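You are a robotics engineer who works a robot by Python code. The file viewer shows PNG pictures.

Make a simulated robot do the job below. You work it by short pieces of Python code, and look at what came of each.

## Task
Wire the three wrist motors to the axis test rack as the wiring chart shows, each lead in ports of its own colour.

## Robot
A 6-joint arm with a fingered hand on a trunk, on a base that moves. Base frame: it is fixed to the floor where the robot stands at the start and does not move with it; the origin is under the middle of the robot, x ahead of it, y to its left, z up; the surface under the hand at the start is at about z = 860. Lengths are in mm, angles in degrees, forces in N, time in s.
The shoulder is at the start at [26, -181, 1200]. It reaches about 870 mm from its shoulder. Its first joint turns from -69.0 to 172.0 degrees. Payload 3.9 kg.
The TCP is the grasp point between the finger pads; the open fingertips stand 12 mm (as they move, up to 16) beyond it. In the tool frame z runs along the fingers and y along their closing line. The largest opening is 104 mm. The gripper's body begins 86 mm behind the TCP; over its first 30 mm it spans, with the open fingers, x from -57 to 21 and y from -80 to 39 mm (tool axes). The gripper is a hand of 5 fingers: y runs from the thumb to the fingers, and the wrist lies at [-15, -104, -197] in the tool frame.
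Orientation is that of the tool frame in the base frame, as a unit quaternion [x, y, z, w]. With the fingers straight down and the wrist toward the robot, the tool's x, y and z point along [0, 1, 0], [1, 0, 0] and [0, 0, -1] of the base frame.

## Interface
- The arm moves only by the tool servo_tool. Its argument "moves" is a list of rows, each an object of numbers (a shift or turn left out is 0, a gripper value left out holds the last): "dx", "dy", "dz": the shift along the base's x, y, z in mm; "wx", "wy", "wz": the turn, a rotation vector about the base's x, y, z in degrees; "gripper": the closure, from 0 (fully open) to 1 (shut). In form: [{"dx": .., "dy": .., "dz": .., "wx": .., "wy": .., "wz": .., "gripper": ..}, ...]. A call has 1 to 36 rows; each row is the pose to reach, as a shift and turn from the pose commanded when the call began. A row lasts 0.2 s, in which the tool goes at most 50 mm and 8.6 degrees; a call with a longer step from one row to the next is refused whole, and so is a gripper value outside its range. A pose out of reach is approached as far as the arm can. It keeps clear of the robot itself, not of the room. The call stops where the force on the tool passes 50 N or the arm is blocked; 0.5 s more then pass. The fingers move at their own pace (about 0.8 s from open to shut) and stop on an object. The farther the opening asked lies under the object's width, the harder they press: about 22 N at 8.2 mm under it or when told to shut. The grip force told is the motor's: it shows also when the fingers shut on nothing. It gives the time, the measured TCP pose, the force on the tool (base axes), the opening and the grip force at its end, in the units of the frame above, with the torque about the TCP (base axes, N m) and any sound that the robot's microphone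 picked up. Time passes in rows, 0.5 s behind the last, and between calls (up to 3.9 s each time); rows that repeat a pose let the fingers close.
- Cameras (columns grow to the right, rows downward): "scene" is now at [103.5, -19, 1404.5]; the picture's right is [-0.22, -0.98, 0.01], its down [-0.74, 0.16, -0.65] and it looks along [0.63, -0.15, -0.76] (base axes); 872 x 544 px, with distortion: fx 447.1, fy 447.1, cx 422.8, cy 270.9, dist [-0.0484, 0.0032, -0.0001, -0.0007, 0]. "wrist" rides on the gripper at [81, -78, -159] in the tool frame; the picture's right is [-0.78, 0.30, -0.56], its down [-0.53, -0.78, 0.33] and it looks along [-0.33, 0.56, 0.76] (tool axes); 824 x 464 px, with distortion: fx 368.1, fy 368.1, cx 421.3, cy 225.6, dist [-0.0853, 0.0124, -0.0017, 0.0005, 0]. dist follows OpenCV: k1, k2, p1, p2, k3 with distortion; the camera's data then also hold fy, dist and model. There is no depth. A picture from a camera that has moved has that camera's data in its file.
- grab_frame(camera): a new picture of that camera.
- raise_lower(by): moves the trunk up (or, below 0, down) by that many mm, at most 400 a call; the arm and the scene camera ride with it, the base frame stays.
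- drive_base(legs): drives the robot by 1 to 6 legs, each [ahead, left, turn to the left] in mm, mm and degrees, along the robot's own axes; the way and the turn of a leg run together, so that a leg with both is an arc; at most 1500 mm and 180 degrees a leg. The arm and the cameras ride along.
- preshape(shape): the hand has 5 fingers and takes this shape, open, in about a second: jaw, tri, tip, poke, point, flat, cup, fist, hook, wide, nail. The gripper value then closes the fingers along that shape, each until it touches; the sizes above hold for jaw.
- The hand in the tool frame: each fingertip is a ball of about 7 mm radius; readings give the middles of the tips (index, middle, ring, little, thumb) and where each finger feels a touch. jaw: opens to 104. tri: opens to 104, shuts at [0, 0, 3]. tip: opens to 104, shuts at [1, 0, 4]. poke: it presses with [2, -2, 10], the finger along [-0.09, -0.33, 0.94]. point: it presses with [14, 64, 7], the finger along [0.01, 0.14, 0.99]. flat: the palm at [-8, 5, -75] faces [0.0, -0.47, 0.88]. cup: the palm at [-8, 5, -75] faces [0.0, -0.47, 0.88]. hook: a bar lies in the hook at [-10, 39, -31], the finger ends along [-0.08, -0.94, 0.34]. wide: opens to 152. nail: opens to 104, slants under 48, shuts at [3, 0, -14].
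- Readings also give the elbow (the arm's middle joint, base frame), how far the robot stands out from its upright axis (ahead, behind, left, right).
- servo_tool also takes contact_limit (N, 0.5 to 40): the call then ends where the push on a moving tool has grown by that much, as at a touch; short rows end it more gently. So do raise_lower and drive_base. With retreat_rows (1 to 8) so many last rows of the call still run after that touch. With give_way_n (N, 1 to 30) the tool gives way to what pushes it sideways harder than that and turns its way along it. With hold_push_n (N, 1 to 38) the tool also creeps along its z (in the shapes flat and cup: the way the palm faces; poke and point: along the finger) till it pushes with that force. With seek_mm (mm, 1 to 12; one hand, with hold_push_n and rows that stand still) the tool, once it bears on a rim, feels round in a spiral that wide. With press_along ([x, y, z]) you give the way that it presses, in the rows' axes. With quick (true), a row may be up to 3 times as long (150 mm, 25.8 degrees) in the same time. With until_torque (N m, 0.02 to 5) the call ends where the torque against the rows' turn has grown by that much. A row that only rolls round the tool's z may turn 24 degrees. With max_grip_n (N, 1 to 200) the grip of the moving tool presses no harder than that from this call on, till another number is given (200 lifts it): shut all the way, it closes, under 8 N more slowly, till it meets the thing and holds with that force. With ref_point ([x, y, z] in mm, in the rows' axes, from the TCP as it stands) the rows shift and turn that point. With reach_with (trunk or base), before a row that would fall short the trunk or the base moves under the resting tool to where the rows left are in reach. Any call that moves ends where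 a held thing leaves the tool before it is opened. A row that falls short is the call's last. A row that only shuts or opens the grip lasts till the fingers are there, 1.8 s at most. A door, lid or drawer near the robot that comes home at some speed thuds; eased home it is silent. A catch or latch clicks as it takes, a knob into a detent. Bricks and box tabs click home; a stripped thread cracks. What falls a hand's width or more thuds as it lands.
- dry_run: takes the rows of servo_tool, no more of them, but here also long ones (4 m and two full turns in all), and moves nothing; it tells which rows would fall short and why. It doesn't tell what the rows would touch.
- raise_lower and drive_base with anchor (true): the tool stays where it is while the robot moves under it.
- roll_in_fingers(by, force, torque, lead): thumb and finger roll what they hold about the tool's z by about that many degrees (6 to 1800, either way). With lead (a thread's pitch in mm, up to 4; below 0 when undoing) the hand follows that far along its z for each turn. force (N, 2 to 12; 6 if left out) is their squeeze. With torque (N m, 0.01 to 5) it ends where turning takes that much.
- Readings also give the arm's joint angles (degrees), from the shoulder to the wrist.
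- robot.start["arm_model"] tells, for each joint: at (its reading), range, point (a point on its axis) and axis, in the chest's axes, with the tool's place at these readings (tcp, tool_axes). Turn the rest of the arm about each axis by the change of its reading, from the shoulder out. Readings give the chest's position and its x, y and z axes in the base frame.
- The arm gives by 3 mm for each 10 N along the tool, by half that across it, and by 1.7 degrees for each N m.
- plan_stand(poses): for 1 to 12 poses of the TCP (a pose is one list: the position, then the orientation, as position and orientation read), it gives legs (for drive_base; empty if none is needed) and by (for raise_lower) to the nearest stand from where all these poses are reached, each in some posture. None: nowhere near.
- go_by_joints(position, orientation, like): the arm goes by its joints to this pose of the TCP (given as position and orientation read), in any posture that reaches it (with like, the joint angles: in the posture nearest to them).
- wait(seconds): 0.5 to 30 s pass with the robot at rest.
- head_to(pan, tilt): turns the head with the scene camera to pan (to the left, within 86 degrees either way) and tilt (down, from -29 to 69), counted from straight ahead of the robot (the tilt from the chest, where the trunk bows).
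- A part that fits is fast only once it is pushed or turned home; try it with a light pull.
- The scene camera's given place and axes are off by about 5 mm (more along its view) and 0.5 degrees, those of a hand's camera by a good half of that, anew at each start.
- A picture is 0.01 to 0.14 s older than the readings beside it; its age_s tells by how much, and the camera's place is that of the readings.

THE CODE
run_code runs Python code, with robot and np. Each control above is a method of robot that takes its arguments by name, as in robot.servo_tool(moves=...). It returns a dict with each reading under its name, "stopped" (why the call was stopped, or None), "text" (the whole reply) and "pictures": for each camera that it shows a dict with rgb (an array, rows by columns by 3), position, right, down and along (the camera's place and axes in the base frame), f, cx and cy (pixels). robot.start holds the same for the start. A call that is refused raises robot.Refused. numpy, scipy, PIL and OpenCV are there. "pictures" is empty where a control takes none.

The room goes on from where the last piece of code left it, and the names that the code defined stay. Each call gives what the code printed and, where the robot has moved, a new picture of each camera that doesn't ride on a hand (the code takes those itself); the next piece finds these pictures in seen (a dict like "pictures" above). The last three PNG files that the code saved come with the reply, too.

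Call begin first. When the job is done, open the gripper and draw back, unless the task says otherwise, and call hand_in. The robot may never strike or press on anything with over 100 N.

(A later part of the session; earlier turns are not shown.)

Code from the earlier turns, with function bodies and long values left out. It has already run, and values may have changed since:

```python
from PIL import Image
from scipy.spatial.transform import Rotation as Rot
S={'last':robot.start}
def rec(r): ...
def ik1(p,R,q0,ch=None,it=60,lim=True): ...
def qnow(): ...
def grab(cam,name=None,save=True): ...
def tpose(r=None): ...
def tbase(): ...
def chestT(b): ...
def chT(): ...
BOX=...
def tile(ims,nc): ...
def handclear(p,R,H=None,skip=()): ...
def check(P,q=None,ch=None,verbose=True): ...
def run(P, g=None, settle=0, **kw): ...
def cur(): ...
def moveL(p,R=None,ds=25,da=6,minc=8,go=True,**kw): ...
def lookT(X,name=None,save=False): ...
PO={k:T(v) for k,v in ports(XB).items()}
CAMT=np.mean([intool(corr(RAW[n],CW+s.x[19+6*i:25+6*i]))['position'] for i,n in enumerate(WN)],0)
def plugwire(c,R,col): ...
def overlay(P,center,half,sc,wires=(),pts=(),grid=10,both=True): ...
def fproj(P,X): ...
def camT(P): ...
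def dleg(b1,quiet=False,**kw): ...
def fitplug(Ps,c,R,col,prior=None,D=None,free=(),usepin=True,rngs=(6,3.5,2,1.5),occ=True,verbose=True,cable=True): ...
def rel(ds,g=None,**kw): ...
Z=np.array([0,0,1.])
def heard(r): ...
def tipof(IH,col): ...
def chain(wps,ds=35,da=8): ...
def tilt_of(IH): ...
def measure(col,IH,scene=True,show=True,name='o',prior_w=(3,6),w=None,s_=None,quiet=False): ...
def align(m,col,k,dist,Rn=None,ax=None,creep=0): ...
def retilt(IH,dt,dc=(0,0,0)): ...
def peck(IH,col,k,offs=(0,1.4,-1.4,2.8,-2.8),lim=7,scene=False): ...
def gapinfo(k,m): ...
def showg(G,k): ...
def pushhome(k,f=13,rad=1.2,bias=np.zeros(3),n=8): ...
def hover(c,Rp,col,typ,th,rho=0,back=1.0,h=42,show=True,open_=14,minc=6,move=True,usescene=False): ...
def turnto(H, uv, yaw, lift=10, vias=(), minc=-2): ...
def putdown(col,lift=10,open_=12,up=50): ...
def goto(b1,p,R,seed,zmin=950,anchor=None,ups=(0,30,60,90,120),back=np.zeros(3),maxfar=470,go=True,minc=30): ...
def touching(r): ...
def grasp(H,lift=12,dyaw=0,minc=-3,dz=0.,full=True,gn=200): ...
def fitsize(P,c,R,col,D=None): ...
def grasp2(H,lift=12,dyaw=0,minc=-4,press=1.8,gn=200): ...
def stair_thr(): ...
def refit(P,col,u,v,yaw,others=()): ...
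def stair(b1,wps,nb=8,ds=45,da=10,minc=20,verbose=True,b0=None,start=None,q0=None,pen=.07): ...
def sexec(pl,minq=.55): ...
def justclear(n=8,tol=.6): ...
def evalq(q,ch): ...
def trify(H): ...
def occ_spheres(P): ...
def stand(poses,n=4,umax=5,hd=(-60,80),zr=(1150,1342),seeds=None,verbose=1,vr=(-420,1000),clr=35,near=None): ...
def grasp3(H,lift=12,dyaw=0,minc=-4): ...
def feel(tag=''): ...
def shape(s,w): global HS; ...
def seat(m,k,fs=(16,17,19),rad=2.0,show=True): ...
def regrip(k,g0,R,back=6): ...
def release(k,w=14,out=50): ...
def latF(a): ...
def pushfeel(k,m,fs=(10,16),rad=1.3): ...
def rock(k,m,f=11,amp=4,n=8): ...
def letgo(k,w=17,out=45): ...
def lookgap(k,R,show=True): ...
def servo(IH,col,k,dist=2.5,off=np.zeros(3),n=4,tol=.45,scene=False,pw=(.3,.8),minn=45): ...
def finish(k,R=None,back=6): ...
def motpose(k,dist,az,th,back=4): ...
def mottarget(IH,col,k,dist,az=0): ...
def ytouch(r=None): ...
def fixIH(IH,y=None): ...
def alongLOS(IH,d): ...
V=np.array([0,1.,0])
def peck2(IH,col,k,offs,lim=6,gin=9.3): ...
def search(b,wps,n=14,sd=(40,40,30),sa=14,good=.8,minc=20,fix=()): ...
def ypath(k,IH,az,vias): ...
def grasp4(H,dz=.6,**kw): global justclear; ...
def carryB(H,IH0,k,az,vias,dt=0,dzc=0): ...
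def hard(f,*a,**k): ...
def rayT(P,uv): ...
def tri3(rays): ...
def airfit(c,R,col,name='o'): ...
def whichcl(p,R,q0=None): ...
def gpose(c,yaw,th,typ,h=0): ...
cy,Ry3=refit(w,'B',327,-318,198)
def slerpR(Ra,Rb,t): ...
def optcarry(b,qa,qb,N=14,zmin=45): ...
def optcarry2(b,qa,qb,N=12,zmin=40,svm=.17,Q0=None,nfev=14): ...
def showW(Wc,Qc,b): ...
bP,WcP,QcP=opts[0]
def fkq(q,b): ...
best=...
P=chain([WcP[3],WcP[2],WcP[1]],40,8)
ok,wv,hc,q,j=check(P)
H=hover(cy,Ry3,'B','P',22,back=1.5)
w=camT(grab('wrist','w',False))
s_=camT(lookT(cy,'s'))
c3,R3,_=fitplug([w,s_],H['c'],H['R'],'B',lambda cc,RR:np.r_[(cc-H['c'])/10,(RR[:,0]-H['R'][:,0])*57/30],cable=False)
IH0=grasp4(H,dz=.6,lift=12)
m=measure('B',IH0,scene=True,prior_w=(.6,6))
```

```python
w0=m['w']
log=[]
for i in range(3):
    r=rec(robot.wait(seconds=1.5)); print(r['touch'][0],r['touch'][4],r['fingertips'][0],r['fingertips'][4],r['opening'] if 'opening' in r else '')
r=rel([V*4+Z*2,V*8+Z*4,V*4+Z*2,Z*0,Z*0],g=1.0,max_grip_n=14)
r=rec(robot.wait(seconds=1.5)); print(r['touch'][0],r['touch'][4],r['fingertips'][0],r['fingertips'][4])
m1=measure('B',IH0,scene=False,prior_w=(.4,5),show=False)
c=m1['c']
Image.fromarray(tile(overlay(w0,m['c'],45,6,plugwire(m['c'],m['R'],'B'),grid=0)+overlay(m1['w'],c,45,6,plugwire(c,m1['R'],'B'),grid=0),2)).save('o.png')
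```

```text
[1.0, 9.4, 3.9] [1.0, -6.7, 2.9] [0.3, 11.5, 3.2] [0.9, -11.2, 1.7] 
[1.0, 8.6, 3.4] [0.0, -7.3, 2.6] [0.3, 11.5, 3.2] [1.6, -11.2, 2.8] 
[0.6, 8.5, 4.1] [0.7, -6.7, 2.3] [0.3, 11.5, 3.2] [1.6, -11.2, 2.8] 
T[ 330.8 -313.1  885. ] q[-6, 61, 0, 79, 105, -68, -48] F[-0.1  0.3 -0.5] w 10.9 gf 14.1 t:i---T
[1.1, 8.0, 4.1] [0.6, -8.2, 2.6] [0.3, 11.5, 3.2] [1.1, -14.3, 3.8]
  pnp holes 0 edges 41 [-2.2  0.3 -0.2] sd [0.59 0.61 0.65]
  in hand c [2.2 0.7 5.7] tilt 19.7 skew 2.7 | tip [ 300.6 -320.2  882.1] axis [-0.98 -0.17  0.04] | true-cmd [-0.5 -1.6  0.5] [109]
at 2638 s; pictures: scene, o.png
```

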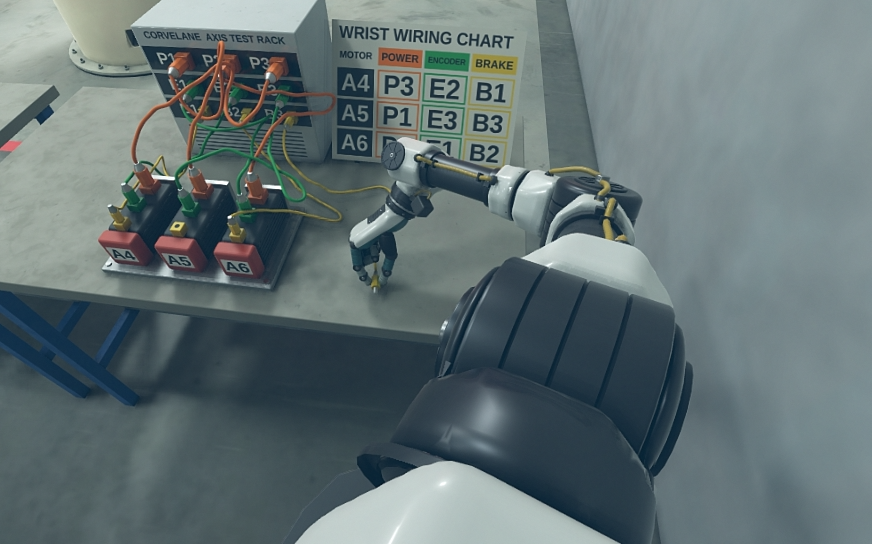

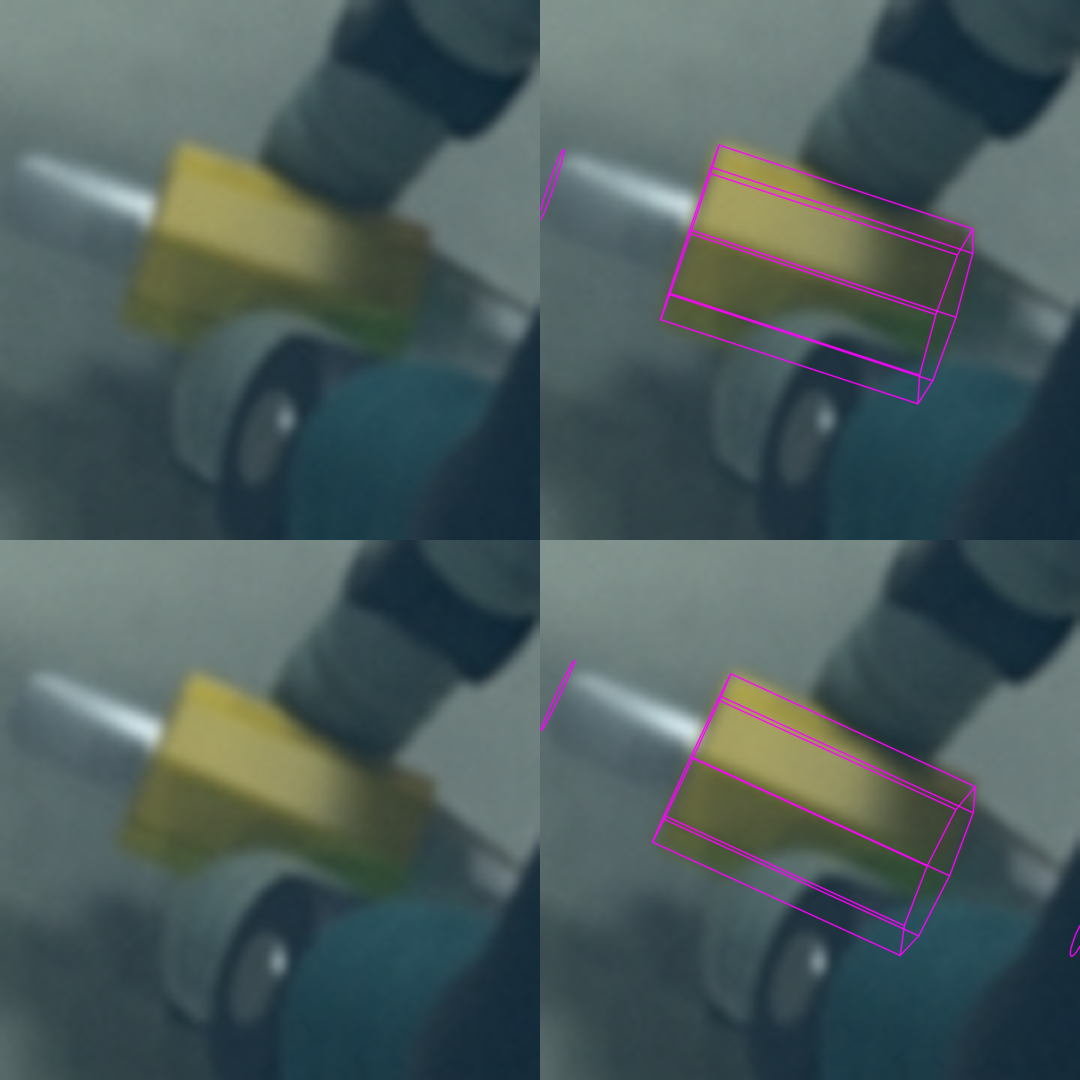

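```python
ims=[]
for i in range(3):
    r=rel([Z*10,Z*20,Z*10,Z*0,Z*0] if i==1 else [Z*0]*5)
    r=rec(robot.wait(seconds=1.5)); print(r['touch'][0],r['touch'][4],r['fingertips'][0],r['fingertips'][4])
    m2=measure('B',m1['IH'],scene=False,prior_w=(.4,5),show=False)
    x,y=fproj(m1['w'],m1['c']); ims.append(np.array(Image.fromarray(m2['w']['rgb']).crop((int(x)-45,int(y)-45,int(x)+45,int(y)+45)).resize((450,450),Image.LANCZOS)))
ims=[np.array(Image.fromarray(m1['w']['rgb']).crop((int(x)-45,int(y)-45,int(x)+45,int(y)+45)).resize((450,450),Image.LANCZOS))]+ims
Image.fromarray(tile(ims,4)).save('o.png')
```

```text
T[ 330.  -313.9  885. ] q[-6, 61, 0, 79, 105, -68, -48] F[-0.   0.3  0.6] w 11.0 gf 14.1 t:i---T mF[-0.  -0.2 -0.1]
[0.4, 7.0, 4.1] [-0.4, -8.1, 2.4] [0.3, 11.5, 3.2] [0.1, -12.5, 2.7]
  pnp holes 0 edges 40 [-2.3  0.3 -0.1] sd [0.58 0.6  0.64]
  in hand c [1.5 0.6 5.7] tilt 19.8 skew 0.2 | tip [ 301.4 -321.2  881.8] axis [-0.97 -0.22  0.04] | true-cmd [-0.6 -1.6  0.5] [104]
T[ 330.  -314.5  884.7] q[-6, 61, 0, 79, 105, -68, -48] F[-0.1  0.1 -0.1] w 11.0 gf 14.4 t:i---T
[1.1, 7.9, 4.6] [0.7, -8.1, 3.0] [0.3, 11.5, 3.2] [0.1, -12.5, 2.7]
  pnp holes 0 edges 43 [-1.9  0.3 -0.1] sd [0.63 0.63 0.65]
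  in hand c [1.6 0.5 5.6] tilt 19.6 skew 0.0 | tip [ 302.  -321.8  882. ] axis [-0.97 -0.22  0.04] | true-cmd [-1.  -1.8 -0.4] [103]
T[ 330.9 -314.2  885.8] q[-6, 61, 0, 79, 105, -68, -48] F[-0.9  0.  -0.4] w 11.0 gf 13.8 t:i---T mF[-0.2  0.2 -0.1]
[1.2, 8.0, 4.8] [-0.1, -8.1, 2.5] [0.3, 11.5, 3.2] [0.1, -12.5, 2.7]
  pnp holes 0 edges 44 [-2.   0.3 -0.1] sd [0.61 0.61 0.65]
  in hand c [1.5 0.6 5.7] tilt 19.6 skew -0.0 | tip [ 301.9 -321.8  881.9] axis [-0.97 -0.22  0.04] | true-cmd [-1.1 -1.8 -0.4] [105]
at 2646 s; pictures: scene, o.png
```

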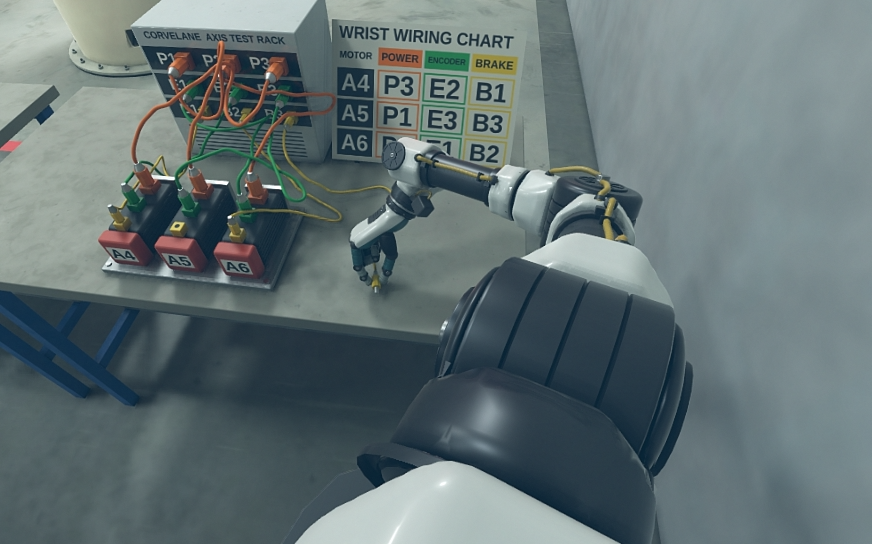

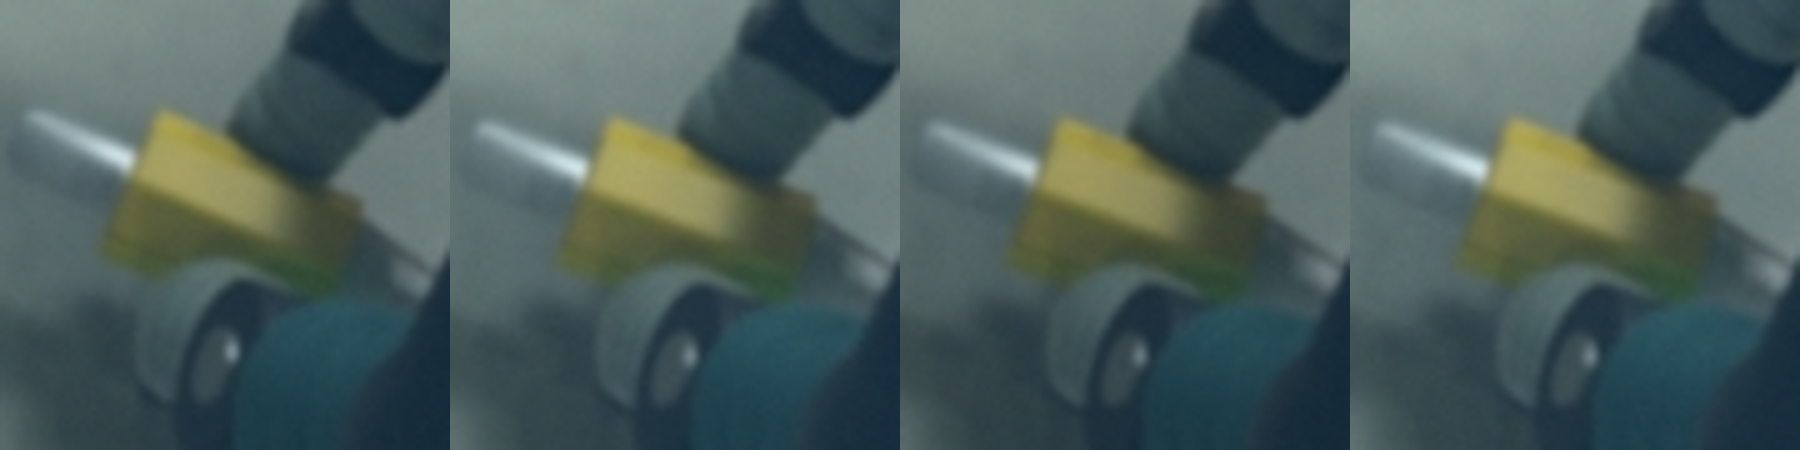

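```python
IH=m2['IH']; az=-3
pm,Rm=mottarget(IH,'B','BA5',14,az)
W=list(WcP[1:-2])+[(np.array([335,28,1048.]),slerpR(WcP[-3][1],Rm,.6)),(pm+Z*30,Rm),(pm,Rm)]
P=chain(W,40,8); ok,wv,hc,q,j=check(P); print(len(P))
assert ok and wv['cl']>8 and hc[0]>5 and j<30 and wv['sv']>.12
r=run(P,g=1.0,max_grip_n=14); print(r['touch'])
m=measure('B',IH,scene=False,prior_w=(.4,8)); Image.fromarray(m['w']['rgb']).save('w.png'); s=lookT(PO['BA5'],'s')
```

```text
check ok True {'m': 14.53, 'cl': 88.03, 'sc': 140.21, 'sv': 0.15} hand (25.2, 'BA6cord', 21) jump 17 qend [ 34.   0.   0.  50. -71. -34.  -1.]
24
T[343.5  54.3 999.9] q[34, 0, 0, 51, -70, -34, -2] F[0.5 0.  0.3] w 10.8 gf 14.1 t:i---T
[[0.5, 7.8, 5.2], None, None, None, [0.4, -7.6, 2.9]]
  pnp holes 0 edges 87 [ 1.4 -0.1  0.1] sd [0.35 0.27 0.26]
  in hand c [1.5 0.7 5.4] tilt 20.9 skew 1.6 | tip [348.3  54.1 970.5] axis [ 0.02  0.03 -1.  ] | true-cmd [-0.8 -0.1 -1.2] [104]
at 2653 s; pictures: scene, o.png, w.png
```

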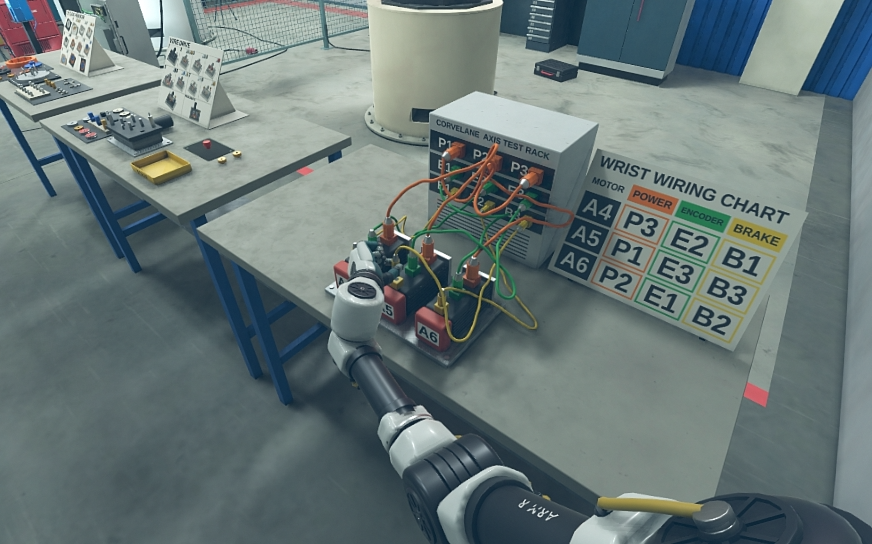

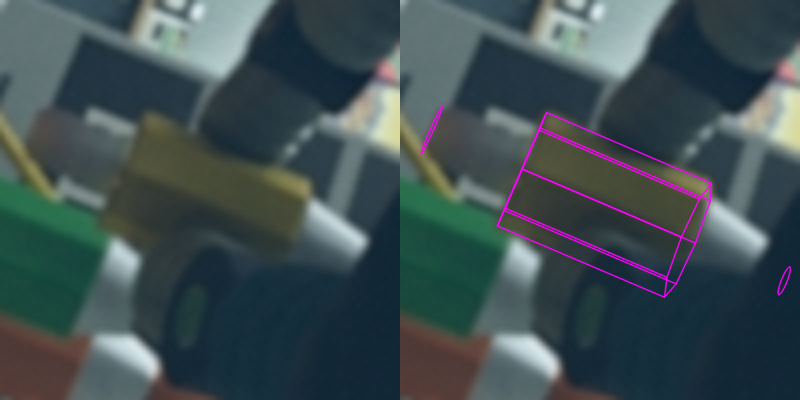

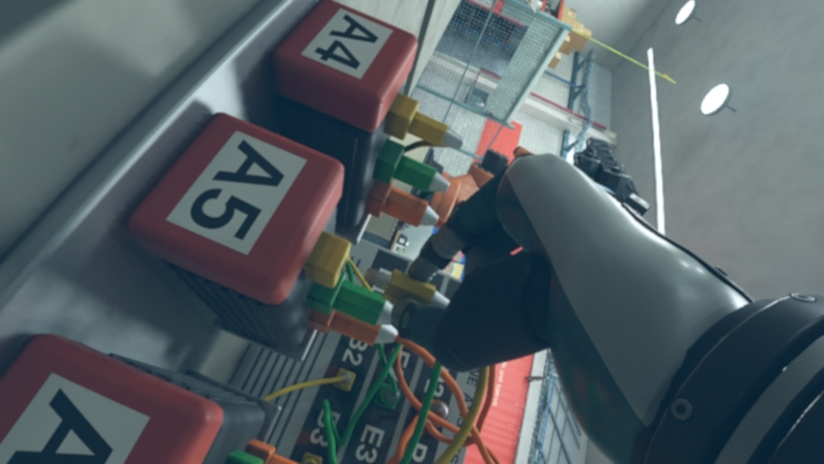

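```python
r=rel([Z*0],g=1.0,max_grip_n=200); print(r['touch'])
m=measure('B',m['IH'],scene=False,prior_w=(.3,4),show=False)
p,R=align(m,'B','BA5',4); print(np.round(p-cur()[0],1),np.degrees(Rot.from_matrix(R@cur()[1].T).as_rotvec()))
moveL(p,R,ds=5,da=2,minc=0,settle=1)
m=measure('B',m['IH'],scene=False,prior_w=(.3,4)); print(PO['BA5'])
mm,okp=peck(m['IH'],'B','BA5',offs=(0,-1.4,1.4,2.8)); print(okp)
w=grab('wrist','w',False); Image.fromarray(tile(overlay(camT(w),PO['BA5']+Z*8,70,4,plugwire(mm['c'],mm['R'],'B'),grid=0)[:1],1)).save('w.png')
```

```text
T[ 343.8   54.7 1000.4] q[34, 0, 0, 52, -70, -34, -2] F[ 0.3 -0.5 -0.1] w 9.9 gf 21.7 t:i---T mF[ 0.2 -0.2 -0.3]
[[1.3, 7.3, 3.8], None, None, None, [0.0, -7.0, 3.0]]
  pnp holes 0 edges 105 [0.1 1.  0. ] sd [0.32 0.26 0.22]
  in hand c [1.3 0.7 5.2] tilt 21.0 skew 0.1 | tip [348.3  53.  972. ] axis [ 0.02  0.   -1.  ] | true-cmd [-0.7 -0.5  0. ] [107]
[  1.2   0.4 -10.3] [-0.2  1.2  0. ]
check ok True {'m': 19.9, 'cl': 94.08, 'sc': 162.28, 'sv': 0.18} hand (23.0, 'A5ports', 0) jump 1 qend [ 34.   1.   0.  49. -70. -34.   0.]
T[345.9  53.9 988.9] q[34, 0, 0, 50, -69, -34, -1] F[-0.  -0.4  0.4] w 9.9 gf 22.0 t:i---T
  pnp holes 0 edges 78 [ 0.1  0.  -1.6] sd [0.35 0.26 0.32]
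  in hand c [1.6 0.5 4.8] tilt 20.3 skew -0.5 | tip [348.4  53.3 961. ] axis [-0.02 -0.01 -1.  ] | true-cmd [-0.3 -0.2 -0.4] [105]
[348.93  53.31 957.57]
   err [-0.6 -0.1  0.9] axis [-0.01 -0.01 -1.  ] [106] dv 0.1
   err [-0.5 -0.4  0.2] axis [-0.02  0.   -1.  ] [107] dv 0.4
   err [-0.5 -0.5  0.4] axis [-0.02  0.   -1.  ] [116] dv 0.4
   err [-0.3  0.6  0.4] axis [-0.02  0.   -1.  ] [109] dv 0.6
   err [-0.5  0.4  0.3] axis [-0.02  0.   -1.  ] [110] dv 0.4
T[344.8  55.  982.6] q[34, 1, 0, 47, -72, -33, 3] F[-0.9 -0.   4.4] w 9.8 gf 21.9 t:i---T
  tip-port [-0.2  0.9 -4.2]
  PECK 0 depth 4.2 []
True
at 2661 s; pictures: scene, o.png, w.png
```

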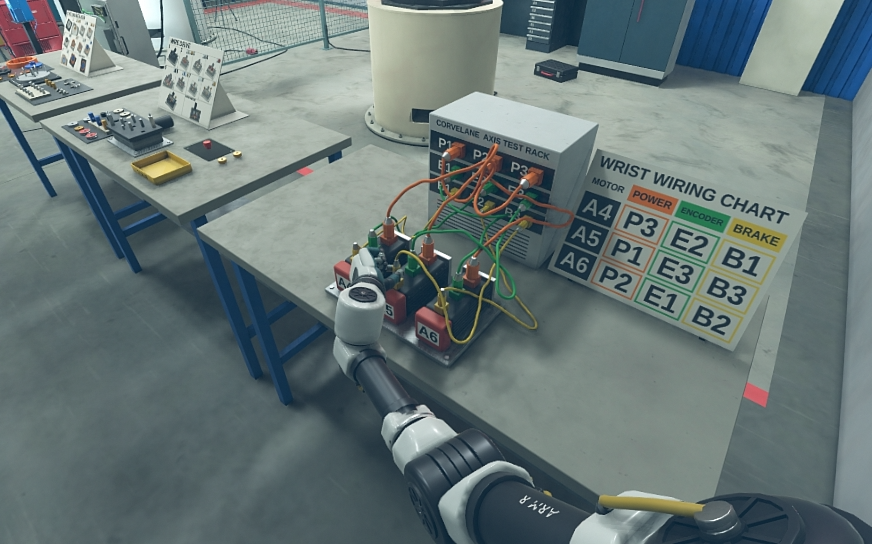

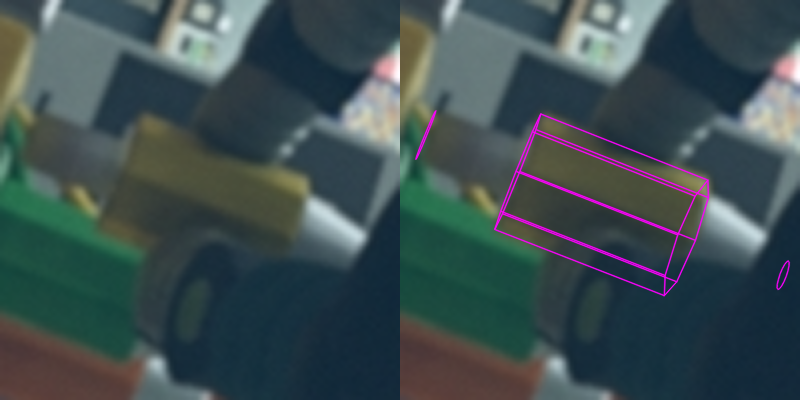

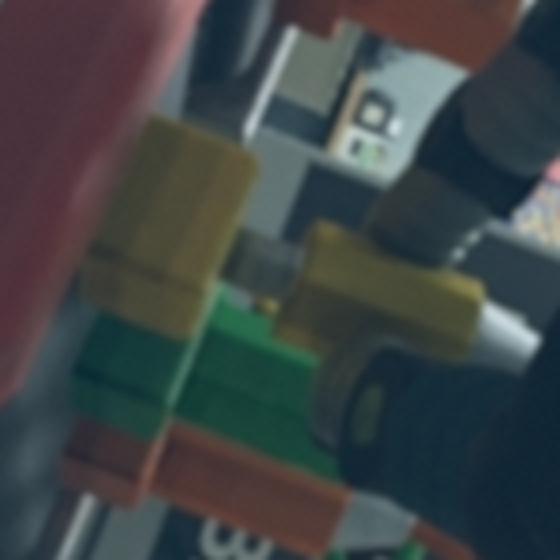

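```python
r=pushhome('BA5',10,1.5); sn=any('snap' in h for h in heard(r)); p,R=tpose(); print('depth by hand',(p+R@tipof(mm['IH'],'B')-PO['BA5'])@-Z, r['fingertips'][4], r['touch'])
if not sn: sn=pushfeel('BA5',mm,fs=(16,))
print('snap',sn)
w=grab('wrist','w',False); Image.fromarray(tile(overlay(camT(w),PO['BA5']+Z*8,70,4,plugwire(mm['c'],mm['R'],'B'),grid=0)[:1],1)).save('w.png')
```

```text
T[345.2  54.2 978.4] q[35, 1, 0, 46, -74, -32, 5] F[-2.7 -0.3  9. ] w 9.4 gf 21.8 t:i---T
   []
depth by hand 7.647164898858819 [-0.6, -12.4, 3.3] [[-0.3, 8.4, 3.8], None, None, None, [-0.9, -6.9, 3.6]]
T[344.9  54.  973.1] q[34, 1, 0, 45, -76, -32, 8] F[-1.3 -1.  11.1] w 10.6 gf 22.3 t:i---T
  heard: snap
   ['heard: snap']
  depth by hand 12.9 thumb [-0.4, -11.8, 2.6]
snap True
at 2666 s; pictures: scene, w.png
```

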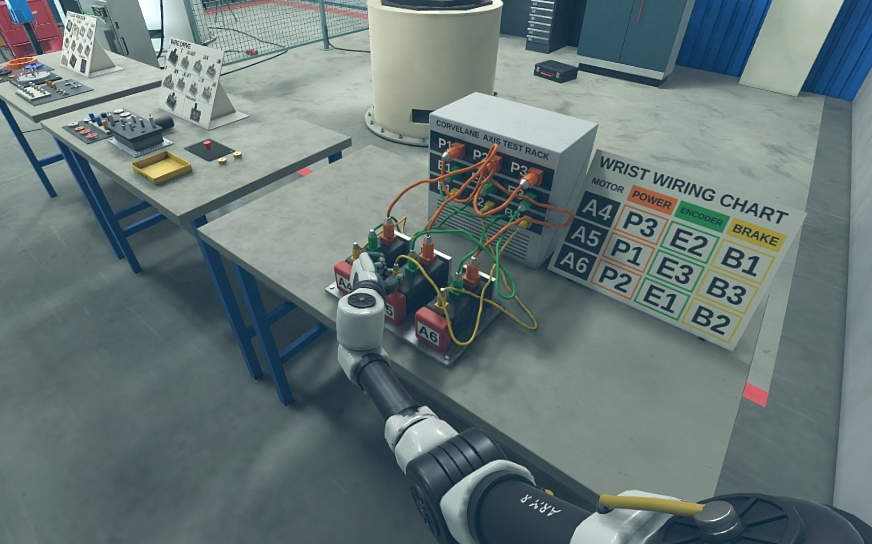

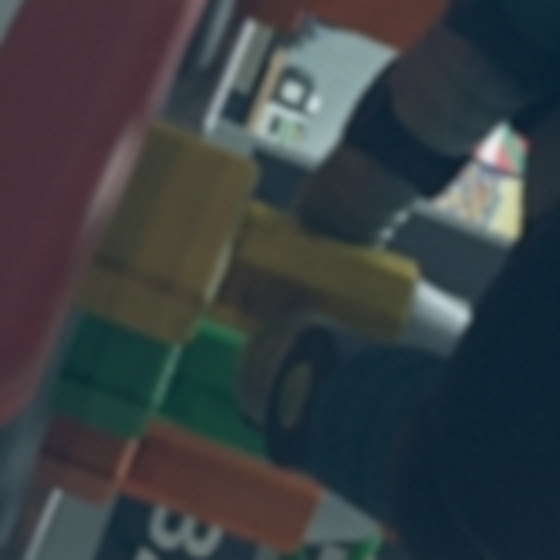

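```python
release('BA5')
w=grab('wrist','w',False); Image.fromarray(w['rgb']).resize((1648,928),Image.LANCZOS).save('w.png')
s=lookT(PO['BA5'],'s'); sT=camT(s); x,y=fproj(sT,PO['BA5']); Image.fromarray(s['rgb']).crop((int(x)-110,int(y)-150,int(x)+210,int(y)+90)).resize((1280,960),Image.LANCZOS).save('s.png')
```

```text
T[344.7  54.1 973.6] q[35, 1, 0, 45, -76, -32, 7] F[-2.1 -1.1  7.8] w 10.3 gf 22.2 t:i---T
T[344.5  54.6 974. ] q[34, 1, 0, 46, -75, -32, 6] F[-0.3 -1.1  6.2] w 10.3 gf 21.7 t:i---T
T[345.7  55.9 973.9] q[34, 1, 0, 46, -74, -32, 5] F[-0.5 -0.   0.8] w 28.5 gf 0.1 mF[-0.1 -0.4  0.8]
T[ 299.8   55.1 1018.3] q[31, -5, 0, 60, -67, -40, -10] F[0.2 0.8 0.6] w 28.6 gf 0.1
   []
at 2675 s; pictures: scene, w.png, s.png
```

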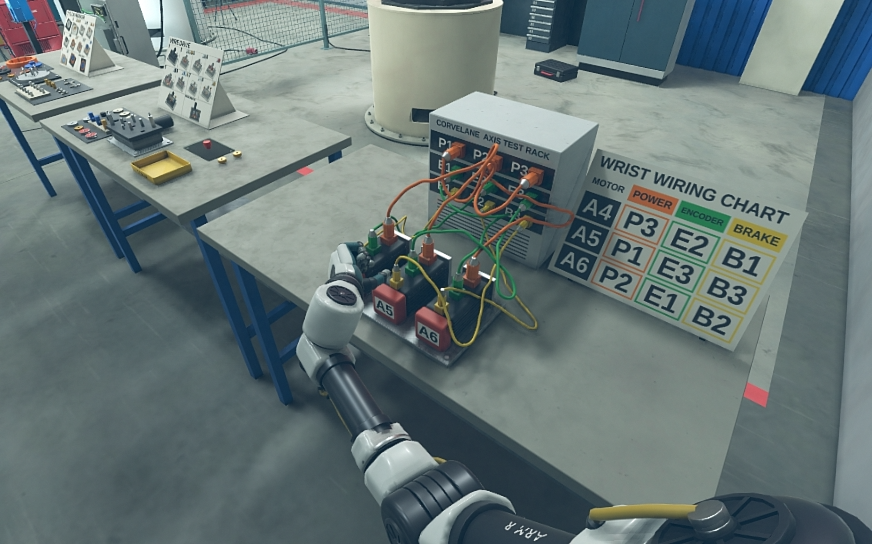

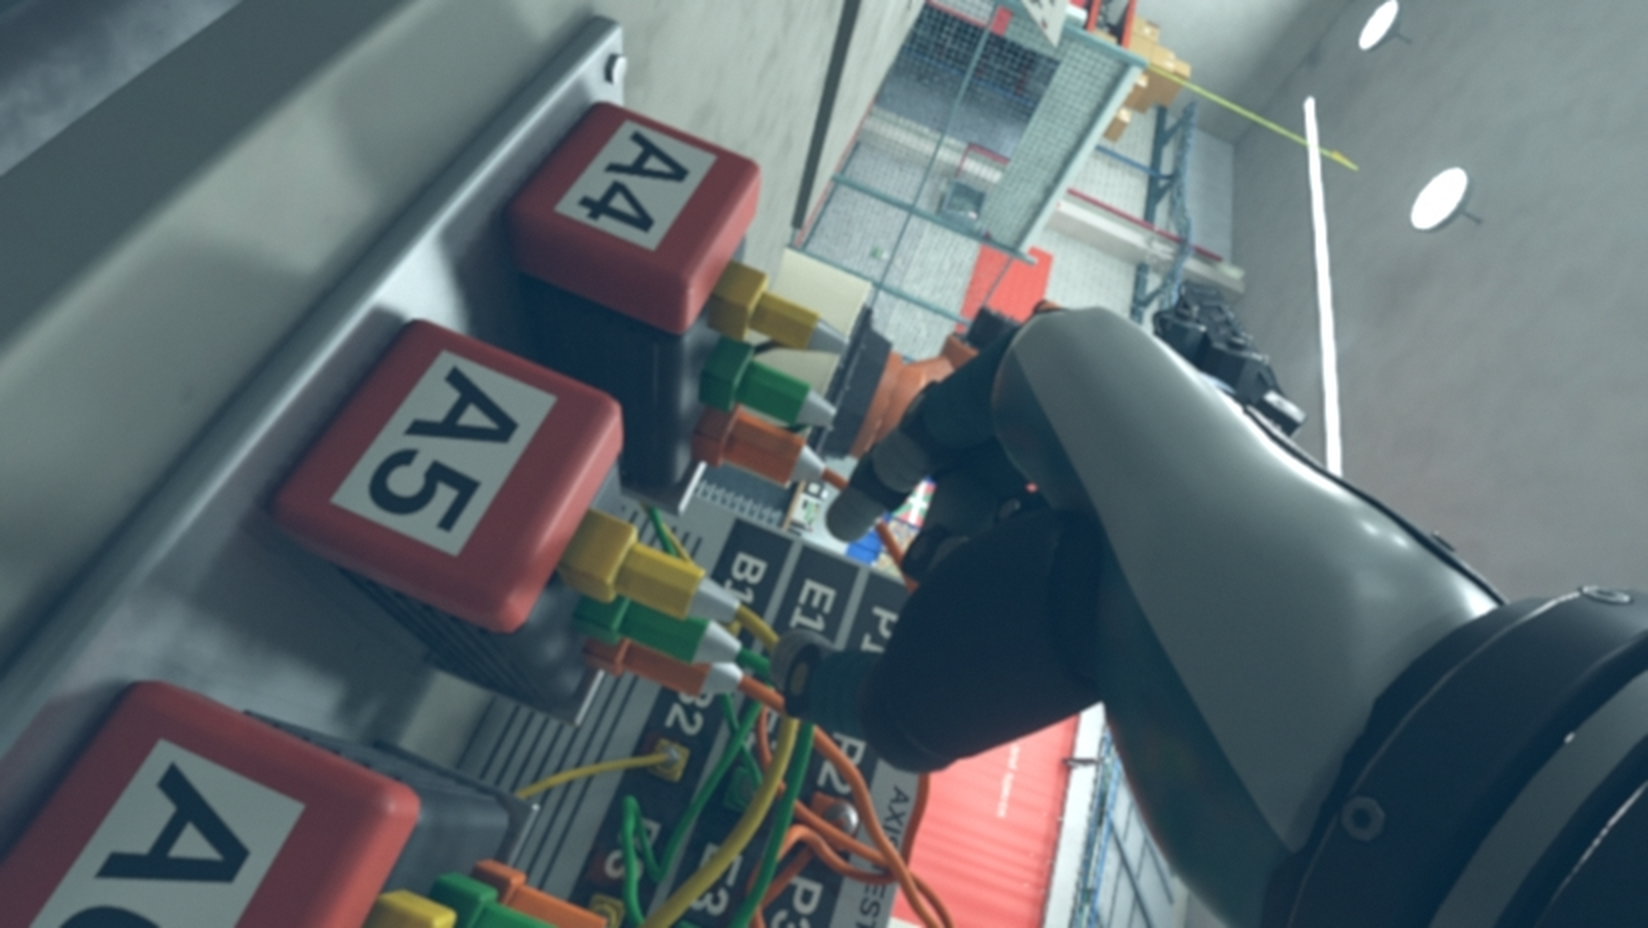

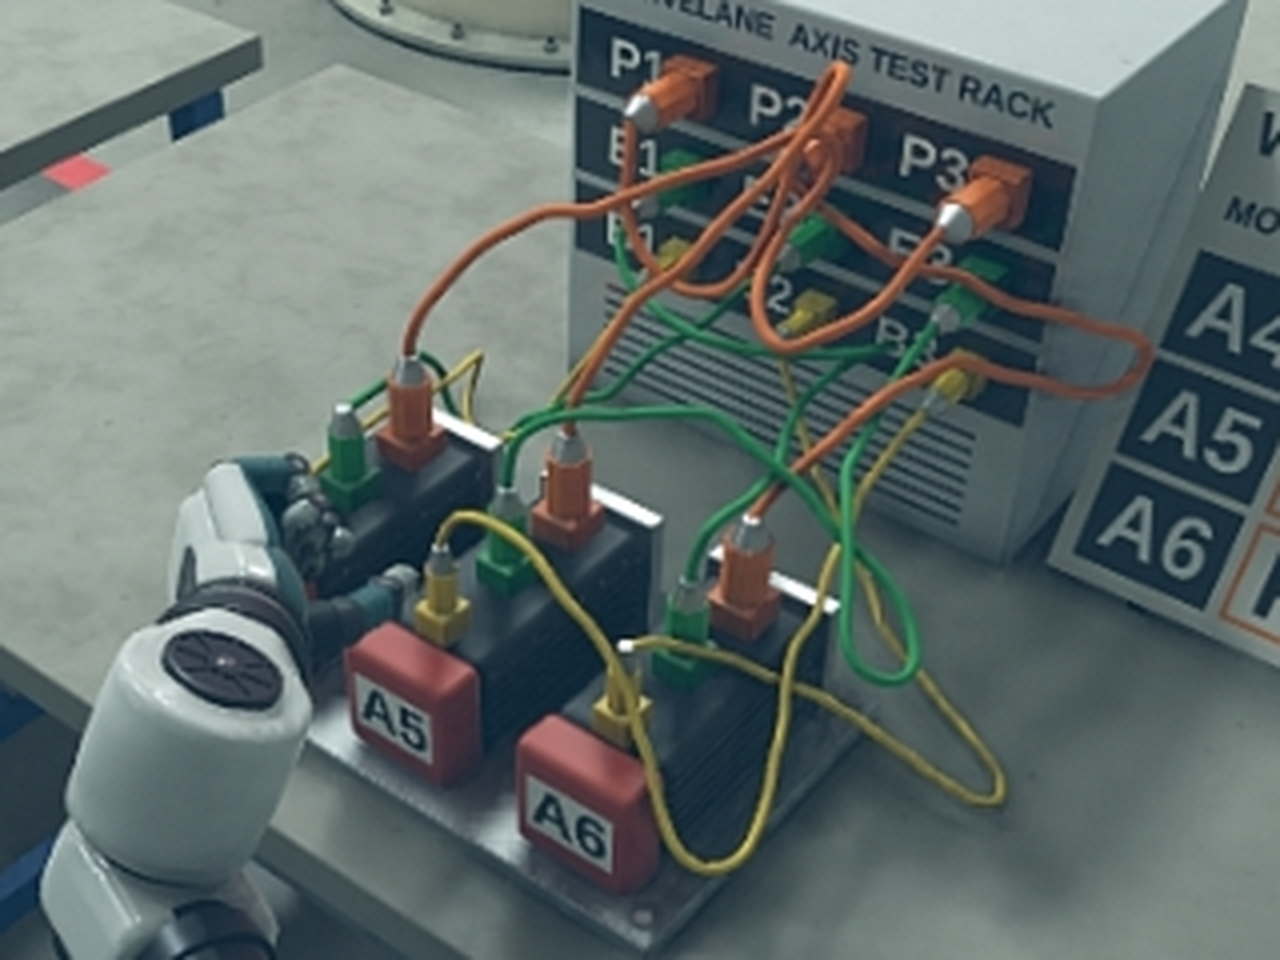

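```python
BOX['BA5cord']=([320,-190,880],[520,60,1050])
BOX['Ploop']=([560,-220,1000],[670,-60,1110])
AL=np.array([-0.33,0.56,0.76]); AL/=np.linalg.norm(AL)
def lookpose(C,X,roll):
    d=np.array(X,float)-C; d/=np.linalg.norm(d)
    R0_=Rot.align_vectors([d],[AL])[0].as_matrix(); R=Rot.from_rotvec(d*np.radians(roll)).as_matrix()@R0_
    return np.array(C,float)-R@CAMT,R
for C,X in (((540,-340,1230),(635,0,1050)),((420,-330,1150),(500,0,1000))):
    for roll in range(0,360,45):
        p,R=lookpose(C,X,roll); q,ok=ik1(p,R,np.array(WcP and QcP[4]),chT()); e=evalq(q,chT()); print(C,roll,np.round(p),handclear(p,R),ok,np.round(q),{k:round(float(v),2) for k,v in e.items()})
```

```text
(540, -340, 1230) 0 [ 565. -158. 1168.] (6.3, 'Ploop', 16) True [   4.   62.    0.   87.   36.  -28. -172.] {'m': -0.17, 'cl': 82.55, 'sc': 321.06, 'sv': 0.17, 'det': -0.28}
(540, -340, 1230) 45 [ 592. -161. 1177.] (21.6, 'Ploop', 3) True [  25.   57.    0.   83.   47.  -58. -149.] {'m': 23.22, 'cl': 106.19, 'sc': 323.76, 'sv': 0.24, 'det': -0.55}
(540, -340, 1230) 90 [ 615. -173. 1166.] (31.0, 'Pcords', 24) True [  52.   51.    0.   57.   52.  -77. -131.] {'m': 37.97, 'cl': 118.49, 'sc': 350.0, 'sv': 0.17, 'det': -0.67}
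(540, -340, 1230) 135 [ 621. -188. 1142.] (21.5, 'Ploop', 0) False [  65.   49.    0.   39.   61.  -92. -109.] {'m': 23.38, 'cl': 108.53, 'sc': 362.2, 'sv': 0.08, 'det': -0.4}
(540, -340, 1230) 180 [ 606. -196. 1119.] (-8.6, 'Ploop', 7) False [  65.   52.    0.   31.   80. -100.  -77.] {'m': 14.99, 'cl': 89.21, 'sc': 369.75, 'sv': 0.04, 'det': -0.2}
(540, -340, 1230) 225 [ 579. -193. 1111.] (-16.6, 'Ploop', 7) False [ 41.  57.   0.  40. 113. -79. -32.] {'m': 35.65, 'cl': 46.41, 'sc': 367.47, 'sv': 0.09, 'det': -0.43}
(540, -340, 1230) 270 [ 556. -180. 1121.] (-19.6, 'Ploop', 24) True [ 30.  61.   0.  42. 127. -50.  -2.] {'m': 36.55, 'cl': 65.86, 'sc': 372.34, 'sv': 0.11, 'det': -0.35}
(540, -340, 1230) 315 [ 550. -166. 1145.] (-11.9, 'Ploop', 23) True [ 0. 67.  0. 80. 90. -8. 96.] {'m': 63.69, 'cl': 64.05, 'sc': 343.91, 'sv': 0.04, 'det': -0.07}
(420, -330, 1150) 0 [ 440. -144. 1099.] (-21.5, 'A6cords', 3) True [  -9.   49.    0.  101.   -0.  -27. -146.] {'m': 26.28, 'cl': 52.46, 'sc': 255.89, 'sv': 0.19, 'det': -0.26}
(420, -330, 1150) 45 [ 467. -147. 1107.] (-9.1, 'A6cords', 3) True [   0.   55.    0.  106.   29.  -49. -122.] {'m': 38.3, 'cl': 78.51, 'sc': 271.43, 'sv': 0.22, 'det': -0.37}
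(420, -330, 1150) 90 [ 490. -158. 1096.] (4.9, 'A6cords', 2) True [  11.   61.    0.   97.   59.  -57. -100.] {'m': 47.46, 'cl': 92.23, 'sc': 307.09, 'sv': 0.21, 'det': -0.44}
(420, -330, 1150) 135 [ 497. -171. 1071.] (-9.4, 'A6cords', 7) True [ 21.  61.   0.  78.  86. -62. -85.] {'m': 53.42, 'cl': 72.21, 'sc': 338.27, 'sv': 0.2, 'det': -0.57}
(420, -330, 1150) 180 [ 482. -178. 1048.] (-24.3, 'A6cords', 0) True [ 24.  61.   0.  61. 109. -62. -67.] {'m': 53.09, 'cl': 45.91, 'sc': 355.6, 'sv': 0.17, 'det': -0.58}
(420, -330, 1150) 225 [ 455. -175. 1039.] (-31.4, 'A6cords', 0) True [ 14.  61.   0.  58. 135. -51. -45.] {'m': 28.63, 'cl': 67.83, 'sc': 355.73, 'sv': 0.18, 'det': -0.54}
(420, -330, 1150) 270 [ 432. -164. 1051.] (-26.1, 'A6cords', 18) False [ -3.  64.   0.  70. 164. -29. -25.] {'m': -0.5, 'cl': 64.68, 'sc': 347.28, 'sv': 0.17, 'det': -0.4}
(420, -330, 1150) 315 [ 425. -151. 1075.] (-29.3, 'A6cords', 18) False [-12.  69.   0.  78. 164. -11. -18.] {'m': -0.5, 'cl': 78.28, 'sc': 349.48, 'sv': 0.07, 'det': -0.13}
at 2675 s; pictures: none, as the robot has not moved
```

```python
p0,R0=cur()
W=[(np.array([280,40,1060.]),slerpR(R0,WcP[10][1],.5)),(np.array([270,-30,1110.]),WcP[10][1]),(np.array([275,-100,1130.]),WcP[8][1]),(np.array([300,-170,1140.]),WcP[6][1])]
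P=chain(W,40,8); ok,wv,hc,q,j=check(P)
cands=[]
for C in ((430,-440,1220),(480,-420,1260),(400,-380,1260)):
  for X in ((560,-60,1130),(640,-30,1180),(520,0,1080)):
    for roll in range(0,360,30):
        p,R=lookpose(C,X,roll); h=handclear(p,R)
        if h[0]<45: continue
        q2,o=ik1(p,R,q,chT()); e=evalq(q2,chT())
        if not(o and e['m']>15 and e['sv']>.17 and e['det']<0): continue
        Pc=dict(w); 
        # image positions of the rack ports (pinhole)
        Rc=R@np.array([[-0.78,0.30,-0.56],[-0.53,-0.78,0.33],[-0.33,0.56,0.76]]).T; Cc=p+R@CAMT
        px=np.array([(lambda v:(421+368*v[0]/v[2],226+368*v[1]/v[2]))(Rc.T@(PO[k]-Cc)) for k in ('P1','P3','B1','B3')])
        print(C,X,roll,h,np.round(q2),'sv %.2f'%e['sv'],np.round(px).astype(int).tolist()); cands.append((p,R))
```

```text
check ok True {'m': 6.51, 'cl': 115.1, 'sc': 141.57, 'sv': 0.18} hand (19.2, 'BA5cord', 0) jump 24 qend [  24.   47.    0.  120.   52. -102.  -12.]
at 2675 s; pictures: none, as the robot has not moved
```

```python
b=tbase().copy(); b[0]-=130
dleg(b); print(tpose()[0],handclear(*tpose()))
p0,R0=cur(); d=np.array([-130,0,0.])
W=[(np.array([190,-10,1060.]),slerpR(R0,WcP[10][1],.7)),(np.array([200,-90,1110.]),WcP[8][1]),(np.array([230,-170,1130.]),WcP[6][1])]
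P=chain(W,40,8); ok,wv,hc,q,j=check(P)
for C in ((330,-440,1220),(380,-480,1280),(300,-380,1300),(300,-300,1330),(250,-200,1330),(250,-350,1200)):
  for X in ((560,-60,1130),(640,-130,1180),(520,0,1080),(560,-200,1050)):
    for roll in range(0,360,30):
        p,R=lookpose(C,X,roll); h=handclear(p,R)
        if h[0]<45: continue
        q2,o=ik1(p,R,q,chT()); e=evalq(q2,chT())
        if not(o and e['m']>12 and e['sv']>.15 and e['det']<0): continue
        Rc=R@np.array([[-0.78,0.30,-0.56],[-0.53,-0.78,0.33],[-0.33,0.56,0.76]]).T; Cc=p+R@CAMT
        px=np.array([(lambda v:(421+368*v[0]/v[2],226+368*v[1]/v[2]))(Rc.T@(PO[k]-Cc)) for k in ('P1','P3','B1','B3')])
        if px[:,0].max()<400 and px[:,1].min()>20 and px[:,1].max()<440: print(C,X,roll,h,np.round(q2),'sv %.2f'%e['sv'],np.round(px).astype(int).tolist())
```

```text
base [-352.7 -455.8   69.3 1338.1] err [-5.2 -0.3  0.1] T[ 167.    56.4 1018.6] q[31, -5, 0, 60, -67, -40, -10] F[-0.2 -0.3 -0.3] w 28.6 gf 0.0
[ 167.    56.4 1018.6] (142.0, 'BA5cord', 0)
check ok True {'m': 10.38, 'cl': 200.58, 'sc': 143.26, 'sv': 0.2} hand (110.0, 'BA5cord', 7) jump 16 qend [ 26.  51.   0. 108.  55. -95. -21.]
(250, -200, 1330) (640, -130, 1180) 120 (105.4, 'Pcords', 0) [ 38.  52.   0.  89.  17. -78.   2.] sv 0.23 [[328, 59], [361, 197], [265, 95], [291, 223]]
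(250, -200, 1330) (640, -130, 1180) 180 (91.4, 'Pcords', 0) [ 10.  61.   0.  96.  -1. -53.  91.] sv 0.16 [[232, 221], [368, 261], [232, 293], [357, 334]]
(250, -200, 1330) (560, -200, 1050) 240 (108.4, 'A6cords', 0) [ 16.  45.   0. 102.  -9. -81. 119.] sv 0.26 [[138, 234], [293, 179], [200, 289], [332, 241]]
(250, -200, 1330) (560, -200, 1050) 270 (99.6, 'BA5cord', 29) [ 26.  32.   0.  92. -27. -83. 142.] sv 0.37 [[181, 373], [288, 248], [263, 389], [354, 283]]
at 2677 s; pictures: scene
```

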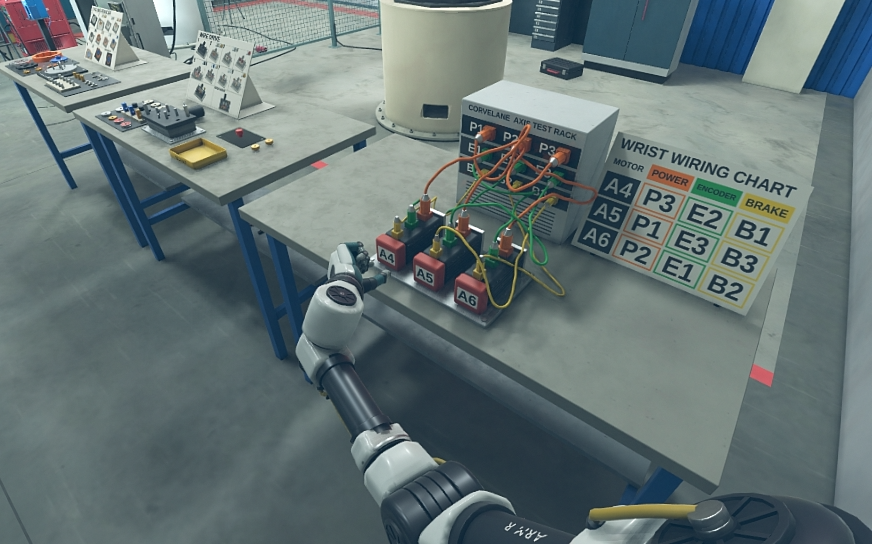

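```python
run(P)
CR=np.array([[-0.78,0.30,-0.56],[-0.53,-0.78,0.33],[-0.33,0.56,0.76]]).T
def rackpx(p,R,ks=('P1','P3','B1','B3')):
    Rc=R@CR; Cc=p+R@CAMT
    return np.array([(lambda v:(421+368*v[0]/v[2],226+368*v[1]/v[2]))(Rc.T@(PO[k]-Cc)) for k in ks])
def lookpose2(C,X,roll,px=(250,226)):
    al=CR@np.array([(px[0]-421)/368,(px[1]-226)/368,1]); al/=np.linalg.norm(al)
    d=np.array(X,float)-C; d/=np.linalg.norm(d)
    R0_=Rot.align_vectors([d],[al])[0].as_matrix(); R=Rot.from_rotvec(d*np.radians(roll)).as_matrix()@R0_
    return np.array(C,float)-R@CAMT,R
cand=[]
for C in ((470,330,1130),(500,-340,1160)):
    for roll in range(0,360,45):
        p,R=lookpose2(C,(630,30,1046),roll); h=handclear(p,R)
        if h[0]<45: print(C,roll,'hand',h); continue
        b,qs,c=stand([(p,R)],n=3,vr=(-620,600),hd=(-40,95),zr=1339,verbose=0); e=evalq(qs[0],chestT(b))
        print(C,roll,np.round(p),h,'cost %.1f'%c,np.round(b),np.round(qs[0]),'sv %.2f'%e['sv']); cand.append((C,roll,c,b,p,R))
```

```text
T[ 228.5 -169.7 1129.3] q[26, 51, 0, 109, 54, -95, -20] F[ 0.2 -0.   0.1] w 28.5 gf 0.1
(470, 330, 1130) 0 hand (-9.8, 'Pcords', 0)
(470, 330, 1130) 45 hand (-2.7, 'Pcords', 2)
(470, 330, 1130) 90 hand (-16.7, 'PA4cord', 7)
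(470, 330, 1130) 135 hand (-24.4, 'EA4cord', 16)
(470, 330, 1130) 180 hand (22.8, 'EA4cord', 6)
(470, 330, 1130) 225 hand (39.7, 'rack', 0)
(470, 330, 1130) 270 hand (24.8, 'rack', 24)
(470, 330, 1130) 315 hand (18.1, 'Pcords', 7)
(500, -340, 1160) 0 hand (-0.5, 'A6cords', 4)
(500, -340, 1160) 45 hand (18.1, 'Pcords', 0)
(500, -340, 1160) 90 hand (30.5, 'Pcords', 0)
(500, -340, 1160) 135 hand (32.9, 'Ploop', 7)
(500, -340, 1160) 180 hand (-6.8, 'Ploop', 7)
(500, -340, 1160) 225 hand (-15.9, 'Ploop', 0)
(500, -340, 1160) 270 hand (-14.9, 'Ploop', 2)
(500, -340, 1160) 315 hand (-30.4, 'A6cords', 0)
at 2680 s; pictures: scene
```

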